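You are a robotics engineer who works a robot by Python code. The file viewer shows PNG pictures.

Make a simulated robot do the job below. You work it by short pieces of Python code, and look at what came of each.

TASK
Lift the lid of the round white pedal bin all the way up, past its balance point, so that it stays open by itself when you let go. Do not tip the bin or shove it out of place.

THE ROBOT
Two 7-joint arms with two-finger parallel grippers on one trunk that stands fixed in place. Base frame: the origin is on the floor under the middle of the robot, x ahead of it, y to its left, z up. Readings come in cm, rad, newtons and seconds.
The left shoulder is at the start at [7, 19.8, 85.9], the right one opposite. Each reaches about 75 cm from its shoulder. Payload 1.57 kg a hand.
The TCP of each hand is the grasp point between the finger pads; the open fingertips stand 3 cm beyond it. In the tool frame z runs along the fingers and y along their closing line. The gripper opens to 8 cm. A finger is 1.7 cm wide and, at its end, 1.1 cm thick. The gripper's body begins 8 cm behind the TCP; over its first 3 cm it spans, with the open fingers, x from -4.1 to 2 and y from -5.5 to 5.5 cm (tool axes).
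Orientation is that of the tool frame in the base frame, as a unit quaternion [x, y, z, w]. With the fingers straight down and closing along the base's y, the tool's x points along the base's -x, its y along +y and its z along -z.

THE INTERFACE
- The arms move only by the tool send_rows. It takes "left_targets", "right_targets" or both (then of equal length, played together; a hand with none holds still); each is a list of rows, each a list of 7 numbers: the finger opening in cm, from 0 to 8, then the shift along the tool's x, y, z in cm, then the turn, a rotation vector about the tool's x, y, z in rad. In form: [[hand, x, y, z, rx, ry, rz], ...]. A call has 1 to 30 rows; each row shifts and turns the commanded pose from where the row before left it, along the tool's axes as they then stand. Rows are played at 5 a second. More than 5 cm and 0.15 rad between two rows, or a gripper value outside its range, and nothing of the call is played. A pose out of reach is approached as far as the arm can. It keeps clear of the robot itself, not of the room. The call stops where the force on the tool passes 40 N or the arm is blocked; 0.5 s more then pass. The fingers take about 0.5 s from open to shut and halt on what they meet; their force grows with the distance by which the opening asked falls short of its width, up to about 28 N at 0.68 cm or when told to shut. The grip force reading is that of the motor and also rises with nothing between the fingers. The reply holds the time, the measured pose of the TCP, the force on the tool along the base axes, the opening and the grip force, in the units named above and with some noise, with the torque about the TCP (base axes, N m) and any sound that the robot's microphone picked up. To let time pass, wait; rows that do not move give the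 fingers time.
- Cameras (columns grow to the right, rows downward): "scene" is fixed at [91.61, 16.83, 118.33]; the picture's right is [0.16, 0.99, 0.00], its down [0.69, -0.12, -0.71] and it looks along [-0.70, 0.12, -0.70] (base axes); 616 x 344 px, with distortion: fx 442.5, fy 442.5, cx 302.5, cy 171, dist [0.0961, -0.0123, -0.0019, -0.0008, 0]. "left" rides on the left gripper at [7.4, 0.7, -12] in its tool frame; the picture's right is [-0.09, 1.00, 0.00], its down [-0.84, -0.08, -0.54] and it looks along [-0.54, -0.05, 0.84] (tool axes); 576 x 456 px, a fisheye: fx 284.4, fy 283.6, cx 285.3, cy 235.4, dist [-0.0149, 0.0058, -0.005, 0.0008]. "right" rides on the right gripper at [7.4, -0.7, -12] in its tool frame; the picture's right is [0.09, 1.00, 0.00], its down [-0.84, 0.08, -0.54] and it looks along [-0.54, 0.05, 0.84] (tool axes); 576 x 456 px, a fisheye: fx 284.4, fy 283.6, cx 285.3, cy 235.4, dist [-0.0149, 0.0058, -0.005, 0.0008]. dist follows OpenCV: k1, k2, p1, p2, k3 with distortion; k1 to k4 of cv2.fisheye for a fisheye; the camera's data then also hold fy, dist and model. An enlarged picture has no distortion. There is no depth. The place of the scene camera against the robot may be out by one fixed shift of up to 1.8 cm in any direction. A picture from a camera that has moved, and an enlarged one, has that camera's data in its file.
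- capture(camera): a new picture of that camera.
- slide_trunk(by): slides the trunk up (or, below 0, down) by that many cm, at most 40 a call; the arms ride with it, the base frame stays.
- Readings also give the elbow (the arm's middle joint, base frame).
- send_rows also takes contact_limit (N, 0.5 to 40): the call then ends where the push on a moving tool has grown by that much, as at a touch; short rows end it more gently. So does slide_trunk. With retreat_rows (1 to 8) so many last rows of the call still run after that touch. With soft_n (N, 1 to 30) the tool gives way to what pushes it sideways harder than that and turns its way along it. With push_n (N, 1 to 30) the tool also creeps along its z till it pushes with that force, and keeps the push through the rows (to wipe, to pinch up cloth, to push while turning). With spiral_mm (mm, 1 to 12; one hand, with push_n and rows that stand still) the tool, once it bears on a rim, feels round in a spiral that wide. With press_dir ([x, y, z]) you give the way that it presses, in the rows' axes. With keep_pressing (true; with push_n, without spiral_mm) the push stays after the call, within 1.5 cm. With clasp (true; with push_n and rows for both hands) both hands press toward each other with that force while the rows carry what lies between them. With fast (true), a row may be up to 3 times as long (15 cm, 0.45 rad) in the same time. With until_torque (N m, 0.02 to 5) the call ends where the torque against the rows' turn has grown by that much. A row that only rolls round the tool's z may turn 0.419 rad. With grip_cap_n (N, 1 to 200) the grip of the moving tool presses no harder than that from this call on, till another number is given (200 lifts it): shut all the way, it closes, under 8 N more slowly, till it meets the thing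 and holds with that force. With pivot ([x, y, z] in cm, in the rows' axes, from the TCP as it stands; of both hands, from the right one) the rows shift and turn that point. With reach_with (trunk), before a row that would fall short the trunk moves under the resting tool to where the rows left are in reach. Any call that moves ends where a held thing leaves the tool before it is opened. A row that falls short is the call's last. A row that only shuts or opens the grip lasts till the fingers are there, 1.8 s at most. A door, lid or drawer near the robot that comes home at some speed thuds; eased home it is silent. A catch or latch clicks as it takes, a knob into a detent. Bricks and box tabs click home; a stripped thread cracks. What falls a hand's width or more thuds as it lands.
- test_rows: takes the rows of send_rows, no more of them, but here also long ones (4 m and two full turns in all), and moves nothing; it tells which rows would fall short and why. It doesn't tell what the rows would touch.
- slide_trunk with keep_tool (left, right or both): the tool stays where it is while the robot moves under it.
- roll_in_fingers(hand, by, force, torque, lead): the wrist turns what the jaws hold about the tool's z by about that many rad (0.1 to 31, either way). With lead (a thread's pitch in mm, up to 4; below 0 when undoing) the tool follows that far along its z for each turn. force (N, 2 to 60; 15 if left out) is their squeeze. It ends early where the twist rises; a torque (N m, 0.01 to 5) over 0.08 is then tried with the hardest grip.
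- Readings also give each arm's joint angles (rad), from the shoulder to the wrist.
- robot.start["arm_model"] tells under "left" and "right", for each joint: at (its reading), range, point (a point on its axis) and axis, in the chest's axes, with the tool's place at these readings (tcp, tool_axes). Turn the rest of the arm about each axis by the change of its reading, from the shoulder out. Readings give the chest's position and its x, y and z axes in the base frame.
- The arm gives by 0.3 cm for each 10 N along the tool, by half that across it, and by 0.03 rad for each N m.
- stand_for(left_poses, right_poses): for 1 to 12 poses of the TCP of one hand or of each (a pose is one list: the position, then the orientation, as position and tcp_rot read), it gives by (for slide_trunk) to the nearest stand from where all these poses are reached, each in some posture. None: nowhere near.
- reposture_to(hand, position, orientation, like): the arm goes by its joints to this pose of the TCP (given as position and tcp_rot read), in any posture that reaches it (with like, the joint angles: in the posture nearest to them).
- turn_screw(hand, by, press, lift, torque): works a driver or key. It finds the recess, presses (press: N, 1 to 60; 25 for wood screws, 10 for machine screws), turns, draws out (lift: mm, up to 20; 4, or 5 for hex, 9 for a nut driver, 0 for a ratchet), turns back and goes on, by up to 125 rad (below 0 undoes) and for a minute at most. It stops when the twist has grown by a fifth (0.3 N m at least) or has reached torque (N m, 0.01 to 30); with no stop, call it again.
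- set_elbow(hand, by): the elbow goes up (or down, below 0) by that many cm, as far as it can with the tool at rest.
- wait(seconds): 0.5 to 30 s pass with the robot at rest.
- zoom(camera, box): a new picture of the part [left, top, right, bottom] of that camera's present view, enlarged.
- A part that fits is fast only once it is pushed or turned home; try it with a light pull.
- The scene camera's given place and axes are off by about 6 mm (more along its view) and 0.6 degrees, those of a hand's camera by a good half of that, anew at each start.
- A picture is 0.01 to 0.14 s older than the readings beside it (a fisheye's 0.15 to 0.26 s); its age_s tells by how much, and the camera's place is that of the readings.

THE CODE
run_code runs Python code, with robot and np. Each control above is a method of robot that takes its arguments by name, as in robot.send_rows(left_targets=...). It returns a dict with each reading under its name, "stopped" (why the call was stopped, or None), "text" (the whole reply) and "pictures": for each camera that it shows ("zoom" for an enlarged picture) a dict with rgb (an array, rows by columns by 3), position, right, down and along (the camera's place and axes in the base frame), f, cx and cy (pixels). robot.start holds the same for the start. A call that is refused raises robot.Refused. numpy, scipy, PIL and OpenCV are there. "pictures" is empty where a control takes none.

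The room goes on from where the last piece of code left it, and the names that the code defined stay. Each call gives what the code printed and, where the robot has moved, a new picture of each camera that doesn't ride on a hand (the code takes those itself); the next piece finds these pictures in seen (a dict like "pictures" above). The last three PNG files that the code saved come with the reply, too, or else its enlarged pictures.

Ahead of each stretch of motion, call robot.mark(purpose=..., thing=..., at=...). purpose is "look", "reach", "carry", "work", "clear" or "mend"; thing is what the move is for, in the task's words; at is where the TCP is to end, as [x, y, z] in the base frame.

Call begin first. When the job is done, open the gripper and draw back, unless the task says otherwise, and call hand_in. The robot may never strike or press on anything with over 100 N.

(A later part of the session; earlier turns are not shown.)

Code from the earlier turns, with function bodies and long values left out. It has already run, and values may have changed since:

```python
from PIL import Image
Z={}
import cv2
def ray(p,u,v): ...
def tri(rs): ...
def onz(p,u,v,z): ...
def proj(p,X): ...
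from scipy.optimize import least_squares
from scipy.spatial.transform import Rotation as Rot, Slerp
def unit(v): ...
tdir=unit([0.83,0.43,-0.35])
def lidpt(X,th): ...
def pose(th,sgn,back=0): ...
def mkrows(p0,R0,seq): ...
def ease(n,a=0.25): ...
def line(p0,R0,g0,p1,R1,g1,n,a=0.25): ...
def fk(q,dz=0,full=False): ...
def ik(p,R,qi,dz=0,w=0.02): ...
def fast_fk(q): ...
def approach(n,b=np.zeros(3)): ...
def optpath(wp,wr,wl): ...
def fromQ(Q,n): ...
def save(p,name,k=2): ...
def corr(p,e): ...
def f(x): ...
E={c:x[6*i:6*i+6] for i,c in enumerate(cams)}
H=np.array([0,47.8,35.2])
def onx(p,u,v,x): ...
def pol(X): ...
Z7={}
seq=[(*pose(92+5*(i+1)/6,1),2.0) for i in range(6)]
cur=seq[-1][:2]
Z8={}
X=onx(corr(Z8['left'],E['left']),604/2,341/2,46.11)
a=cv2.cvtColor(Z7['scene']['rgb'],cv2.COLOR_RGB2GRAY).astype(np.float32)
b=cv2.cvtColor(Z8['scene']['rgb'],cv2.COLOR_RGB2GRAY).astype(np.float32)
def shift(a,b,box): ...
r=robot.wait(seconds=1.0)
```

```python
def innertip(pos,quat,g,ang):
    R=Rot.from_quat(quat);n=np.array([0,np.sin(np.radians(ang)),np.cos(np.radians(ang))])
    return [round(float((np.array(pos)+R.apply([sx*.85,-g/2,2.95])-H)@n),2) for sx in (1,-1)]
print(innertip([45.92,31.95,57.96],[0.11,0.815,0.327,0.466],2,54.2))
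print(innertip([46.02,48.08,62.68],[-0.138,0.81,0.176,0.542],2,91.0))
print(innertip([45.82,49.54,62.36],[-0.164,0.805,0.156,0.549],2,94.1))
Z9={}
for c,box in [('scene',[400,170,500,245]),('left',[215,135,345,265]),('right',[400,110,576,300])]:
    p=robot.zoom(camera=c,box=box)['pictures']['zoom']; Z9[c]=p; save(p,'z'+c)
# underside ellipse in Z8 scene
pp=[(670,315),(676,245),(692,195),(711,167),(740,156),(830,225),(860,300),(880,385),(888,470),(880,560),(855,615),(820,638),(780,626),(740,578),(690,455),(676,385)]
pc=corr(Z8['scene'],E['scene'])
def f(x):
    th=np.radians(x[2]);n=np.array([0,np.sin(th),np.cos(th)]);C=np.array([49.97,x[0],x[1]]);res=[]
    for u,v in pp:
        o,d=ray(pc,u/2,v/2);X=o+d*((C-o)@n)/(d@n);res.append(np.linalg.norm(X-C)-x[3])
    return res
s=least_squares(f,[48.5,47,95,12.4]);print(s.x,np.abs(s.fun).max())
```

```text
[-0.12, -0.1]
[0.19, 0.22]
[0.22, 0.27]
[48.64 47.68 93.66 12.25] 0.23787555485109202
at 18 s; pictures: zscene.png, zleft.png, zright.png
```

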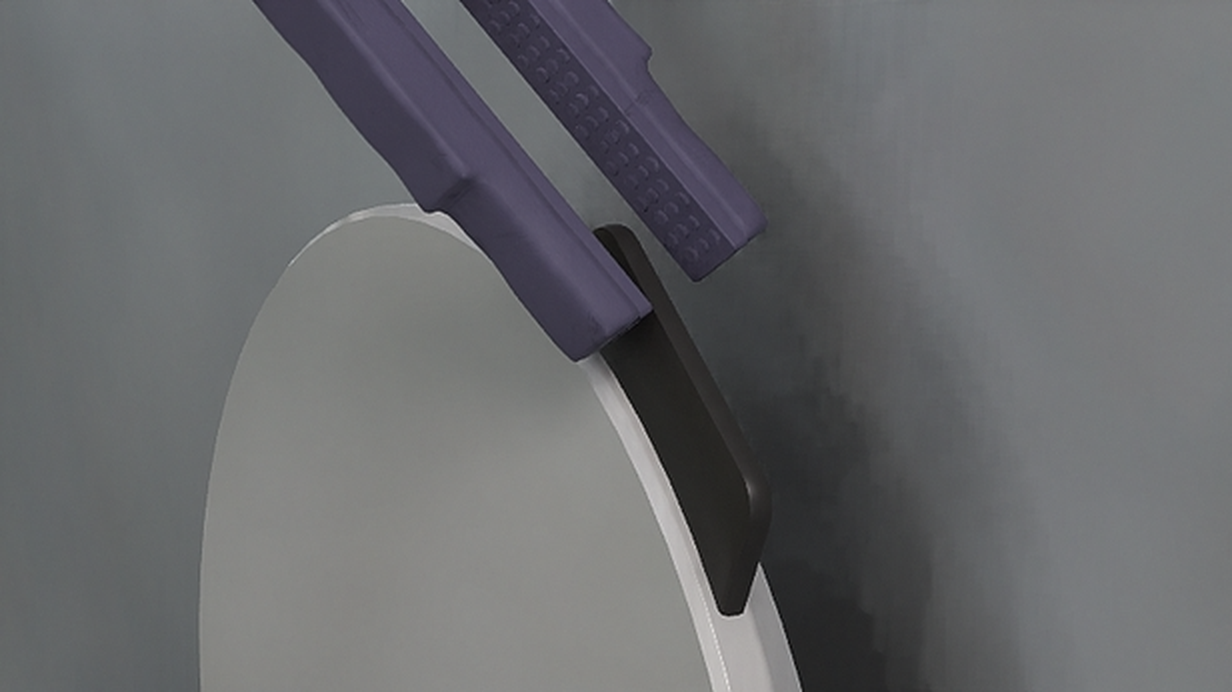

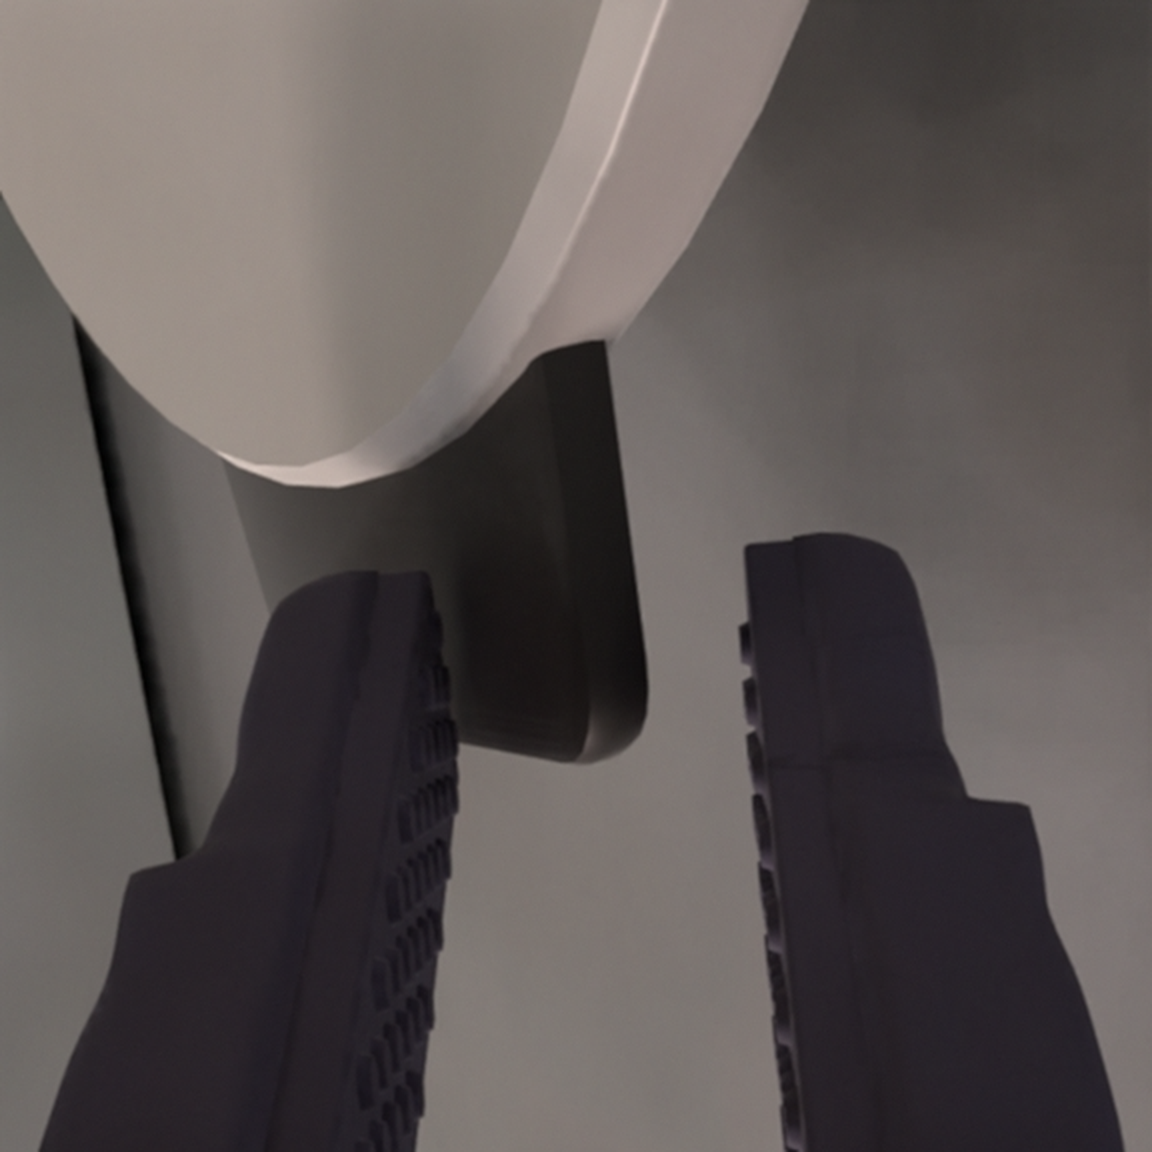

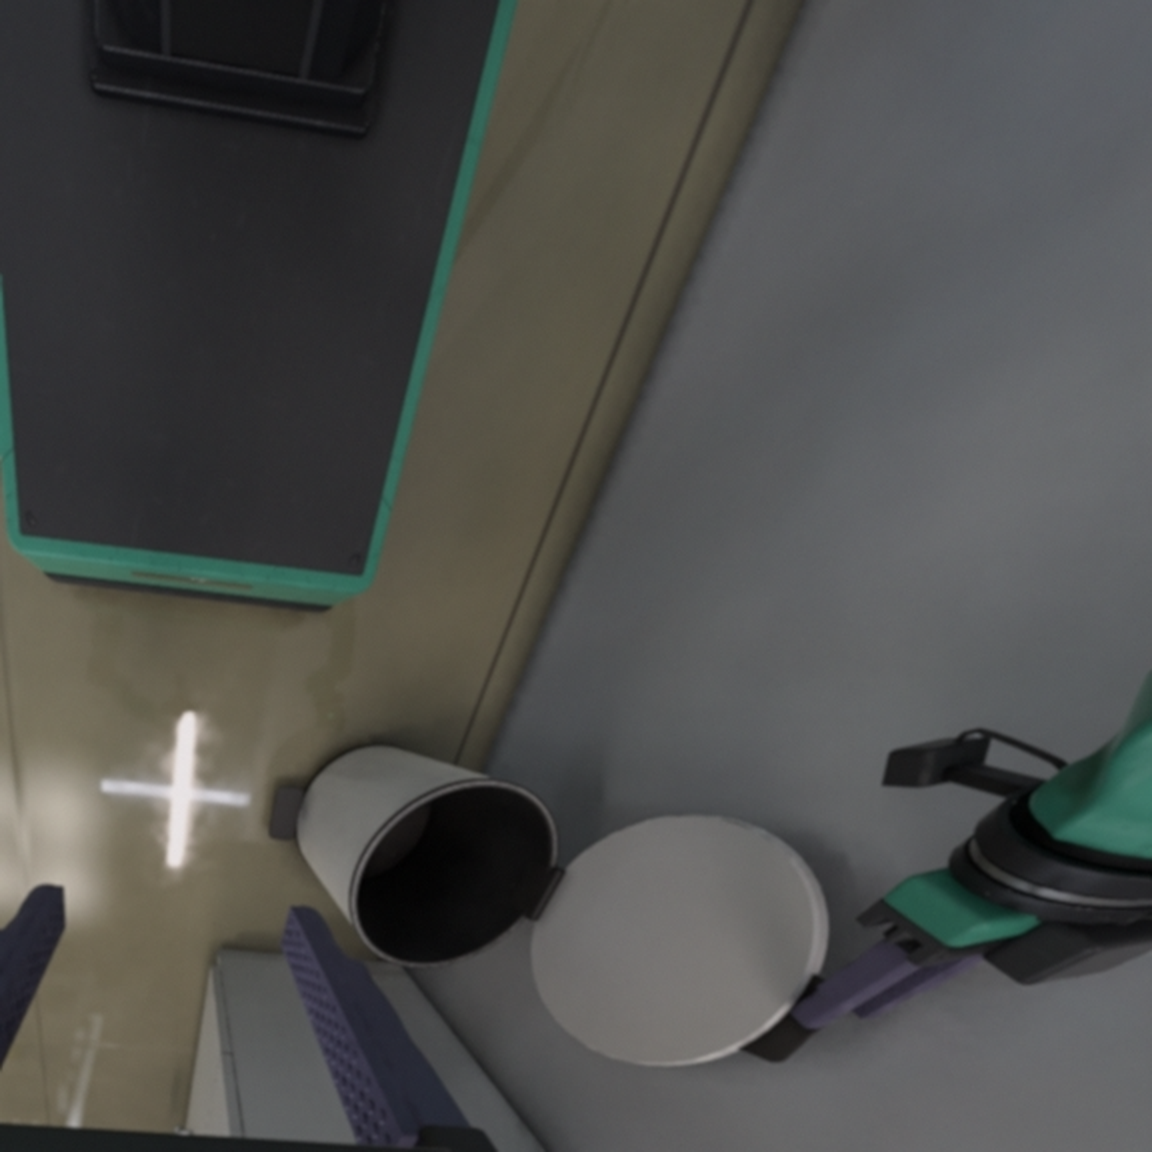

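```python
pn=np.array(r['left_position']);Rn=Rot.from_quat(r['left_tcp_rot'])
n=np.array([0,np.sin(np.radians(95)),np.cos(np.radians(95))])
seq=[(pn+n*d,Rn,2.0) for d in (0.16,0.32,0.32,0.32,0.32)]
rows=mkrows(pn,Rn,seq)
rows=[[2.0]+[0.0 if abs(v)<1e-9 else v for v in w[1:]] for w in rows]
robot.mark(purpose='work',thing='lid of the pedal bin',at=[float(v) for v in seq[-1][0]])
r=robot.send_rows(left_targets=rows); print(seq[-1][0],r['text'])
Z10={}
for c,box in [('scene',[280,150,500,344]),('left',[215,135,345,265])]:
    p=robot.zoom(camera=c,box=box)['pictures']['zoom']; Z10[c]=p; save(p,'z'+c)
b=cv2.cvtColor(Z10['scene']['rgb'],cv2.COLOR_RGB2GRAY).astype(np.float32)
print('bin',shift(a,b,(130,175,320,340)),'base',shift(a,b,(0,100,110,250)))
```

```text
[45.77 49.85 62.32] clock: 18.8
left_position: [45.83, 49.73, 62.4]
left_tcp_rot: [-0.164, 0.806, 0.151, 0.548]
left_contact_force: [-0.2, -3.9, 0.4]
left_mean force: [0.01, -4.28, 0.61]
left_moment: [-0.05, 0.01, -0.14]
left_finger_gap: 2.07
left_gripper_force: 1.8
left_joint angles: [0.391, 1.791, -1.26, 1.89, -0.627, -0.723, 2.456]
left_elbow: [6.86, 44.73, 88.85]
right_position: [39.09, -0.01, 76.57]
right_tcp_rot: [0.0, 1.0, -0.001, 0.0]
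right_contact_force: [-0.2, -0.3, -1.2]
right_mean force: [-0.01, 0.19, -0.34]
right_moment: [-0.01, 0.01, -0.01]
right_finger_gap: 8.01
right_gripper_force: 0.1
right_joint angles: [1.766, 0.386, -1.433, 1.52, -1.396, 1.789, -1.976]
right_elbow: [30.84, -26.44, 91.03]
left joints allow a turn about the tool's z of: [6.283, -0.524]
trunk travel left (down, up): [-43.3, 50.7]
chest position: [0.14, 0.05, 85.9]
chest axes: [[1.0, -0.0001, -0.0021], [0.0001, 1.0, -0.0006], [0.0021, 0.0006, 1.0]]
bin [ 0.05 -0.02] base [-0.11  0.  ]
at 19 s; pictures: scene, zscene.png, zleft.png
```

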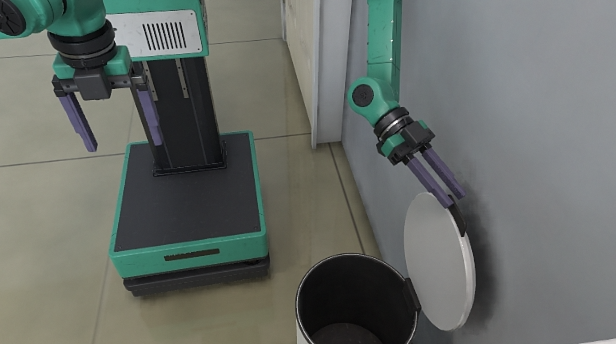

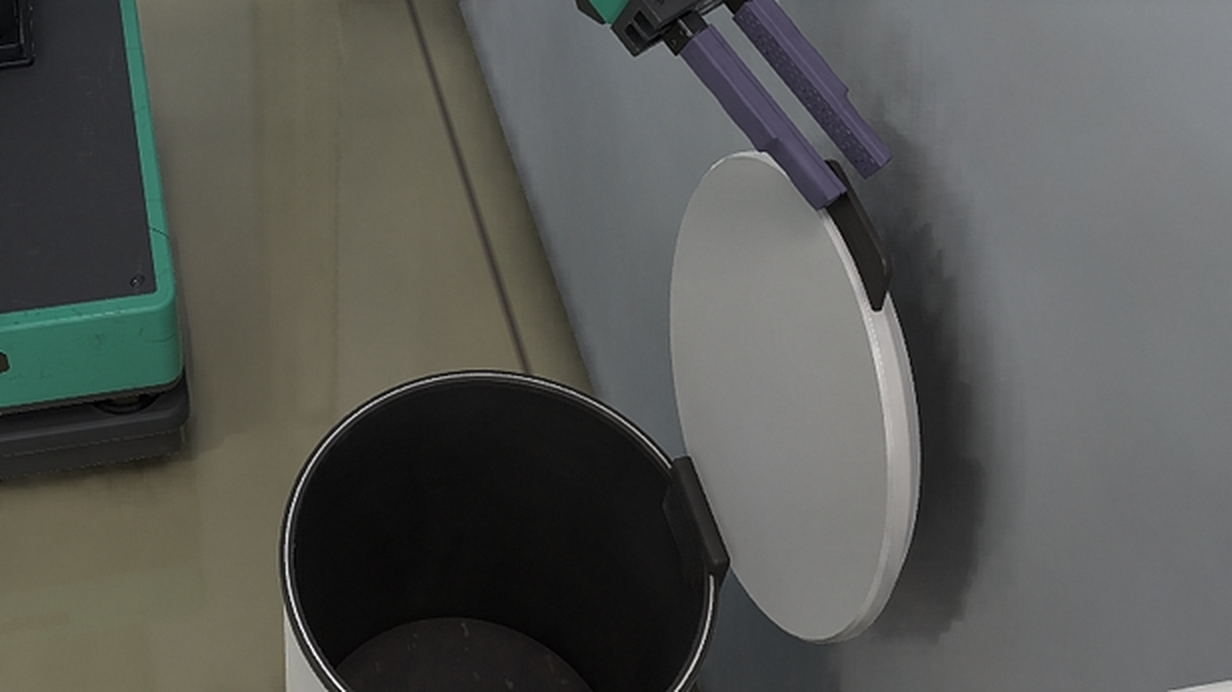

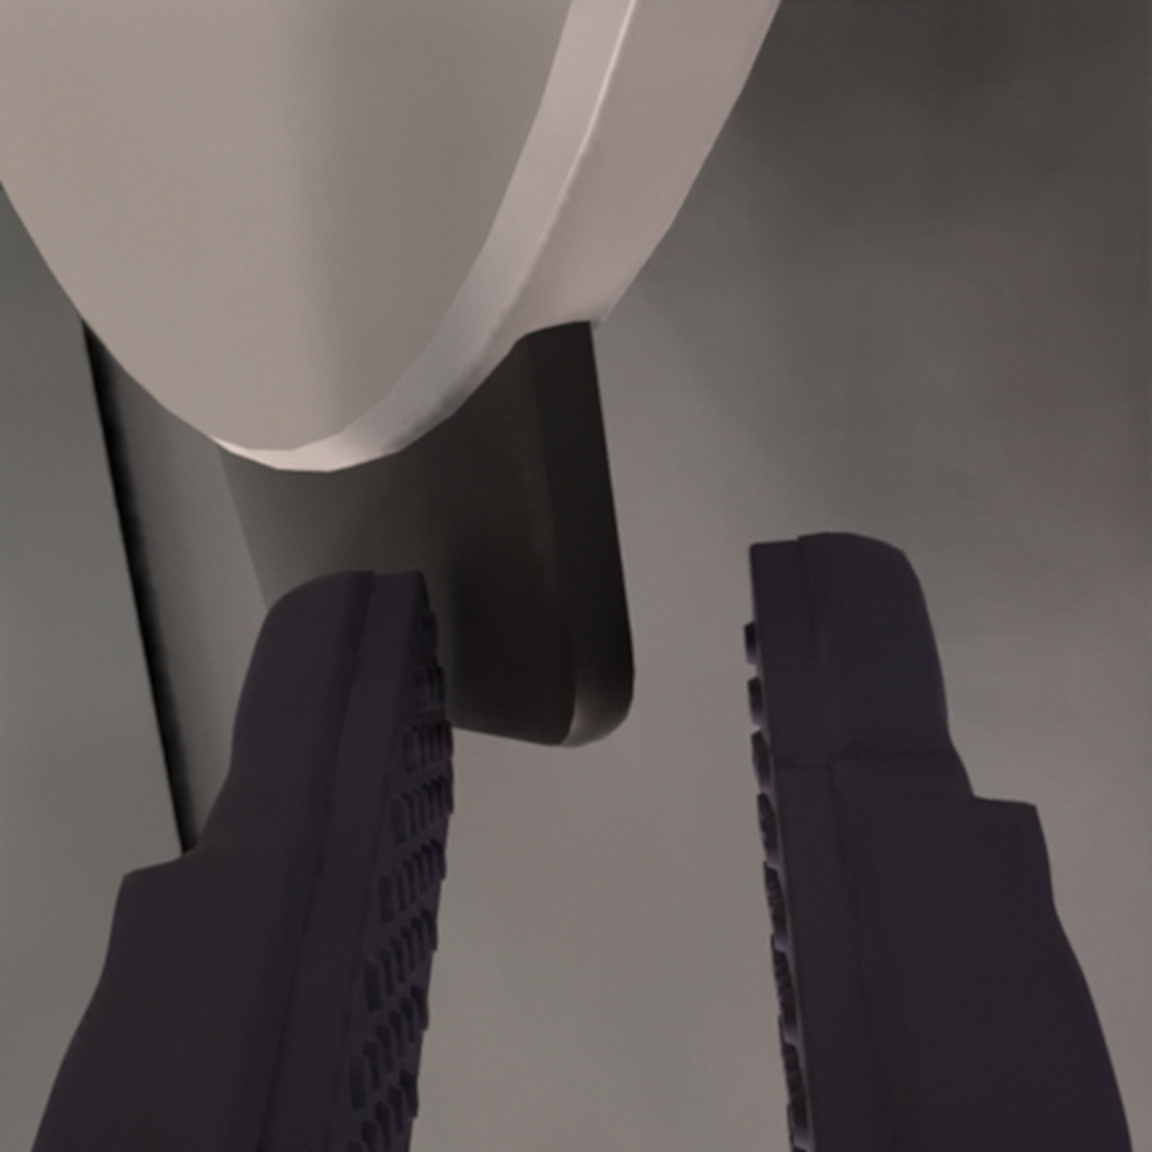

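```python
pn=np.array(r['left_position']);Rn=Rot.from_quat(r['left_tcp_rot'])
mid=pn-6*tdir
ok=None
for pe,tilt in [([37.5,43.0,68.5],0.0),([37.5,43.5,68.5],0.2),([38.5,44.5,68.5],0.2)]:
    pe=np.array(pe)
    seq=[((1-s)**2*pn+2*s*(1-s)*mid+s*s*pe,Rot.from_rotvec([0,tilt*s*s,0])*Rn,min(8,3.2+8*s)) for s in ease(10,0.35)]
    t=robot.test_rows(left_targets=mkrows(pn,Rn,seq));print(pe,tilt,t['text'])
    if 'every row' in t['text']: ok=seq;break
assert ok
print('max y',max((p+R.apply([sx*.85,g/2+1.1,3]))[1] for p,R,g in ok for sx in(1,-1)))
robot.mark(purpose='clear',thing='lid of the pedal bin',at=[float(v) for v in pe])
r=robot.send_rows(left_targets=mkrows(pn,Rn,ok)); print(r['text'])
Z11=robot.zoom(camera='scene',box=[280,150,500,344])['pictures']['zoom'];save(Z11,'zscene')
save(robot.capture(camera='left')['pictures']['left'],'left')
```

```text
[37.5 43.  68.5] 0.0 every row is in reach
max y 53.46067428393527
clock: 21.3
left_position: [37.68, 43.25, 68.45]
left_tcp_rot: [-0.169, 0.804, 0.155, 0.548]
left_contact_force: [-0.5, 0.0, -0.5]
left_moment: [-0.03, -0.06, 0.0]
left_finger_gap: 8.01
left_gripper_force: 0.1
left_joint angles: [0.412, 2.196, -1.408, 2.426, -0.651, -0.934, 2.508]
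left_elbow: [2.1, 41.74, 97.43]
right_position: [39.09, 0.04, 76.57]
right_tcp_rot: [-0.001, 1.0, -0.001, 0.0]
right_contact_force: [-0.3, 0.1, 0.0]
right_moment: [0.01, 0.01, -0.02]
right_finger_gap: 8.01
right_gripper_force: 0.0
right_joint angles: [1.766, 0.386, -1.433, 1.518, -1.396, 1.789, -1.976]
right_elbow: [30.84, -26.44, 91.03]
left joints allow a turn about the tool's z of: [5.934, -1.571]
trunk travel left (down, up): [-43.3, 50.7]
chest position: [0.11, 0.1, 85.9]
chest axes: [[1.0, 0.0, -0.0018], [0.0, 1.0, -0.0012], [0.0018, 0.0012, 1.0]]
at 21 s; pictures: scene, zscene.png, left.png
```

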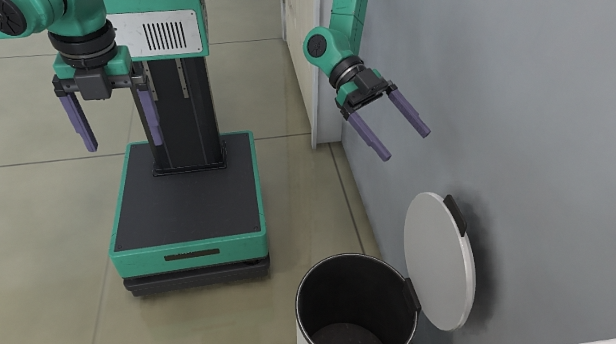

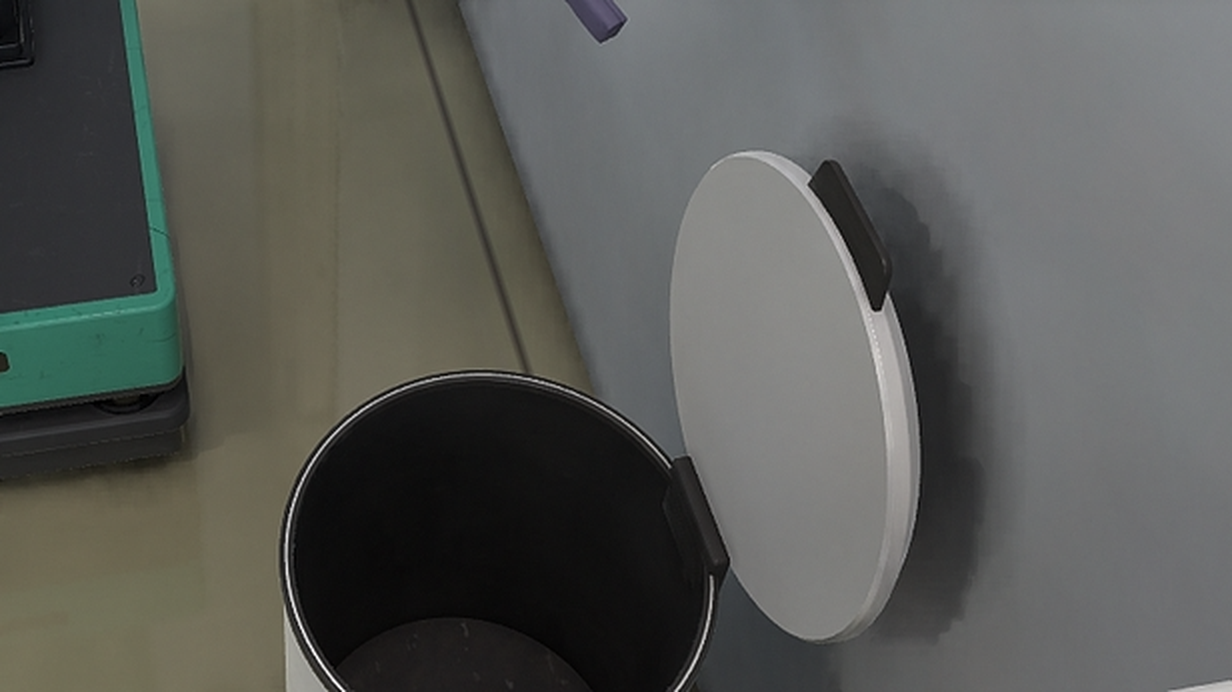

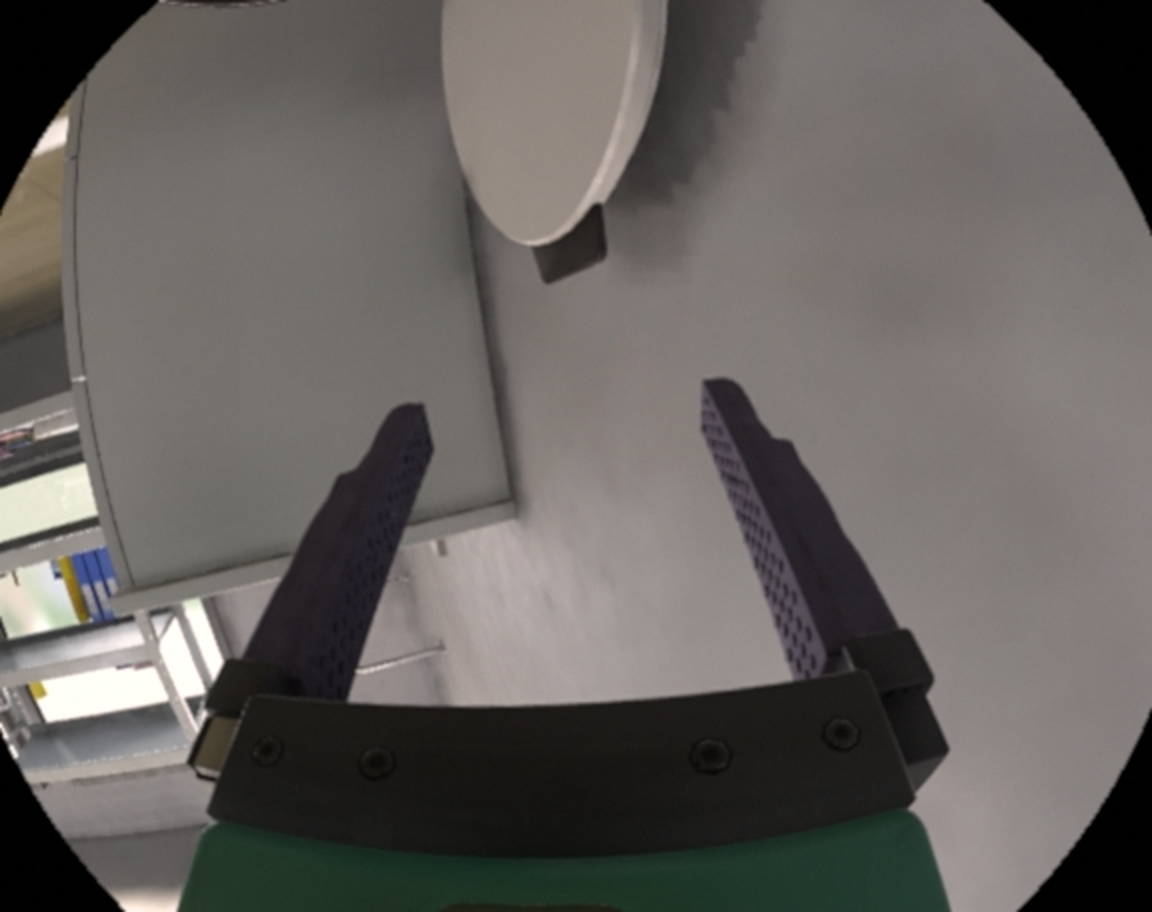

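```python
robot.wait(seconds=2)
Z12=robot.zoom(camera='scene',box=[280,150,500,344])['pictures']['zoom']
gr=lambda p:cv2.cvtColor(p['rgb'],cv2.COLOR_RGB2GRAY).astype(np.float32)
print('lid creep px',shift(gr(Z11),gr(Z12),(390,65,465,175)),'vs at stop',shift(gr(Z10['scene']),gr(Z12),(410,115,465,175)))
Z13=robot.zoom(camera='right',box=[330,95,500,245])['pictures']['zoom']
print('bin foot shift px',shift(gr(Z['right']),gr(Z13),(10,165,180,275)),'floor line',shift(gr(Z['right']),gr(Z13),(270,0,420,180)))
Image.fromarray(np.hstack([Z['right']['rgb'],Z13['rgb']])).save('cmp.png')
```

```text
lid creep px [ 0.   -0.01] vs at stop [-0.07  0.06]
bin foot shift px [-0.22  1.44] floor line [0.2  1.33]
at 23 s; pictures: scene, cmp.png
```

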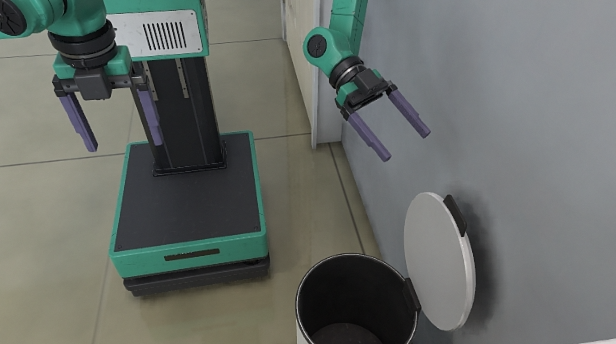

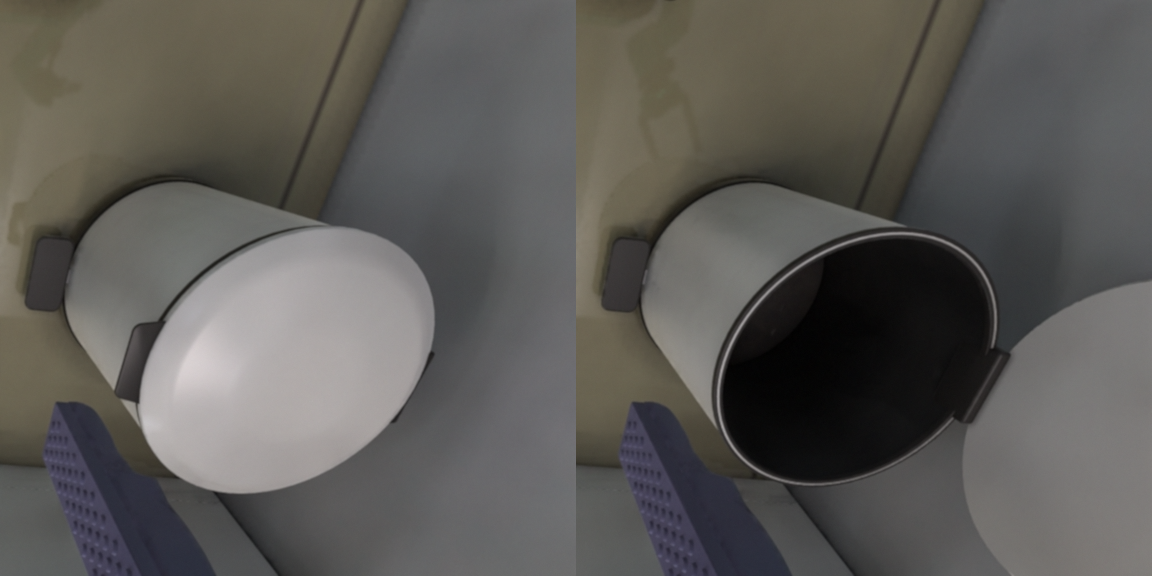

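Request:
hand_in()

```text
Handed in.
```

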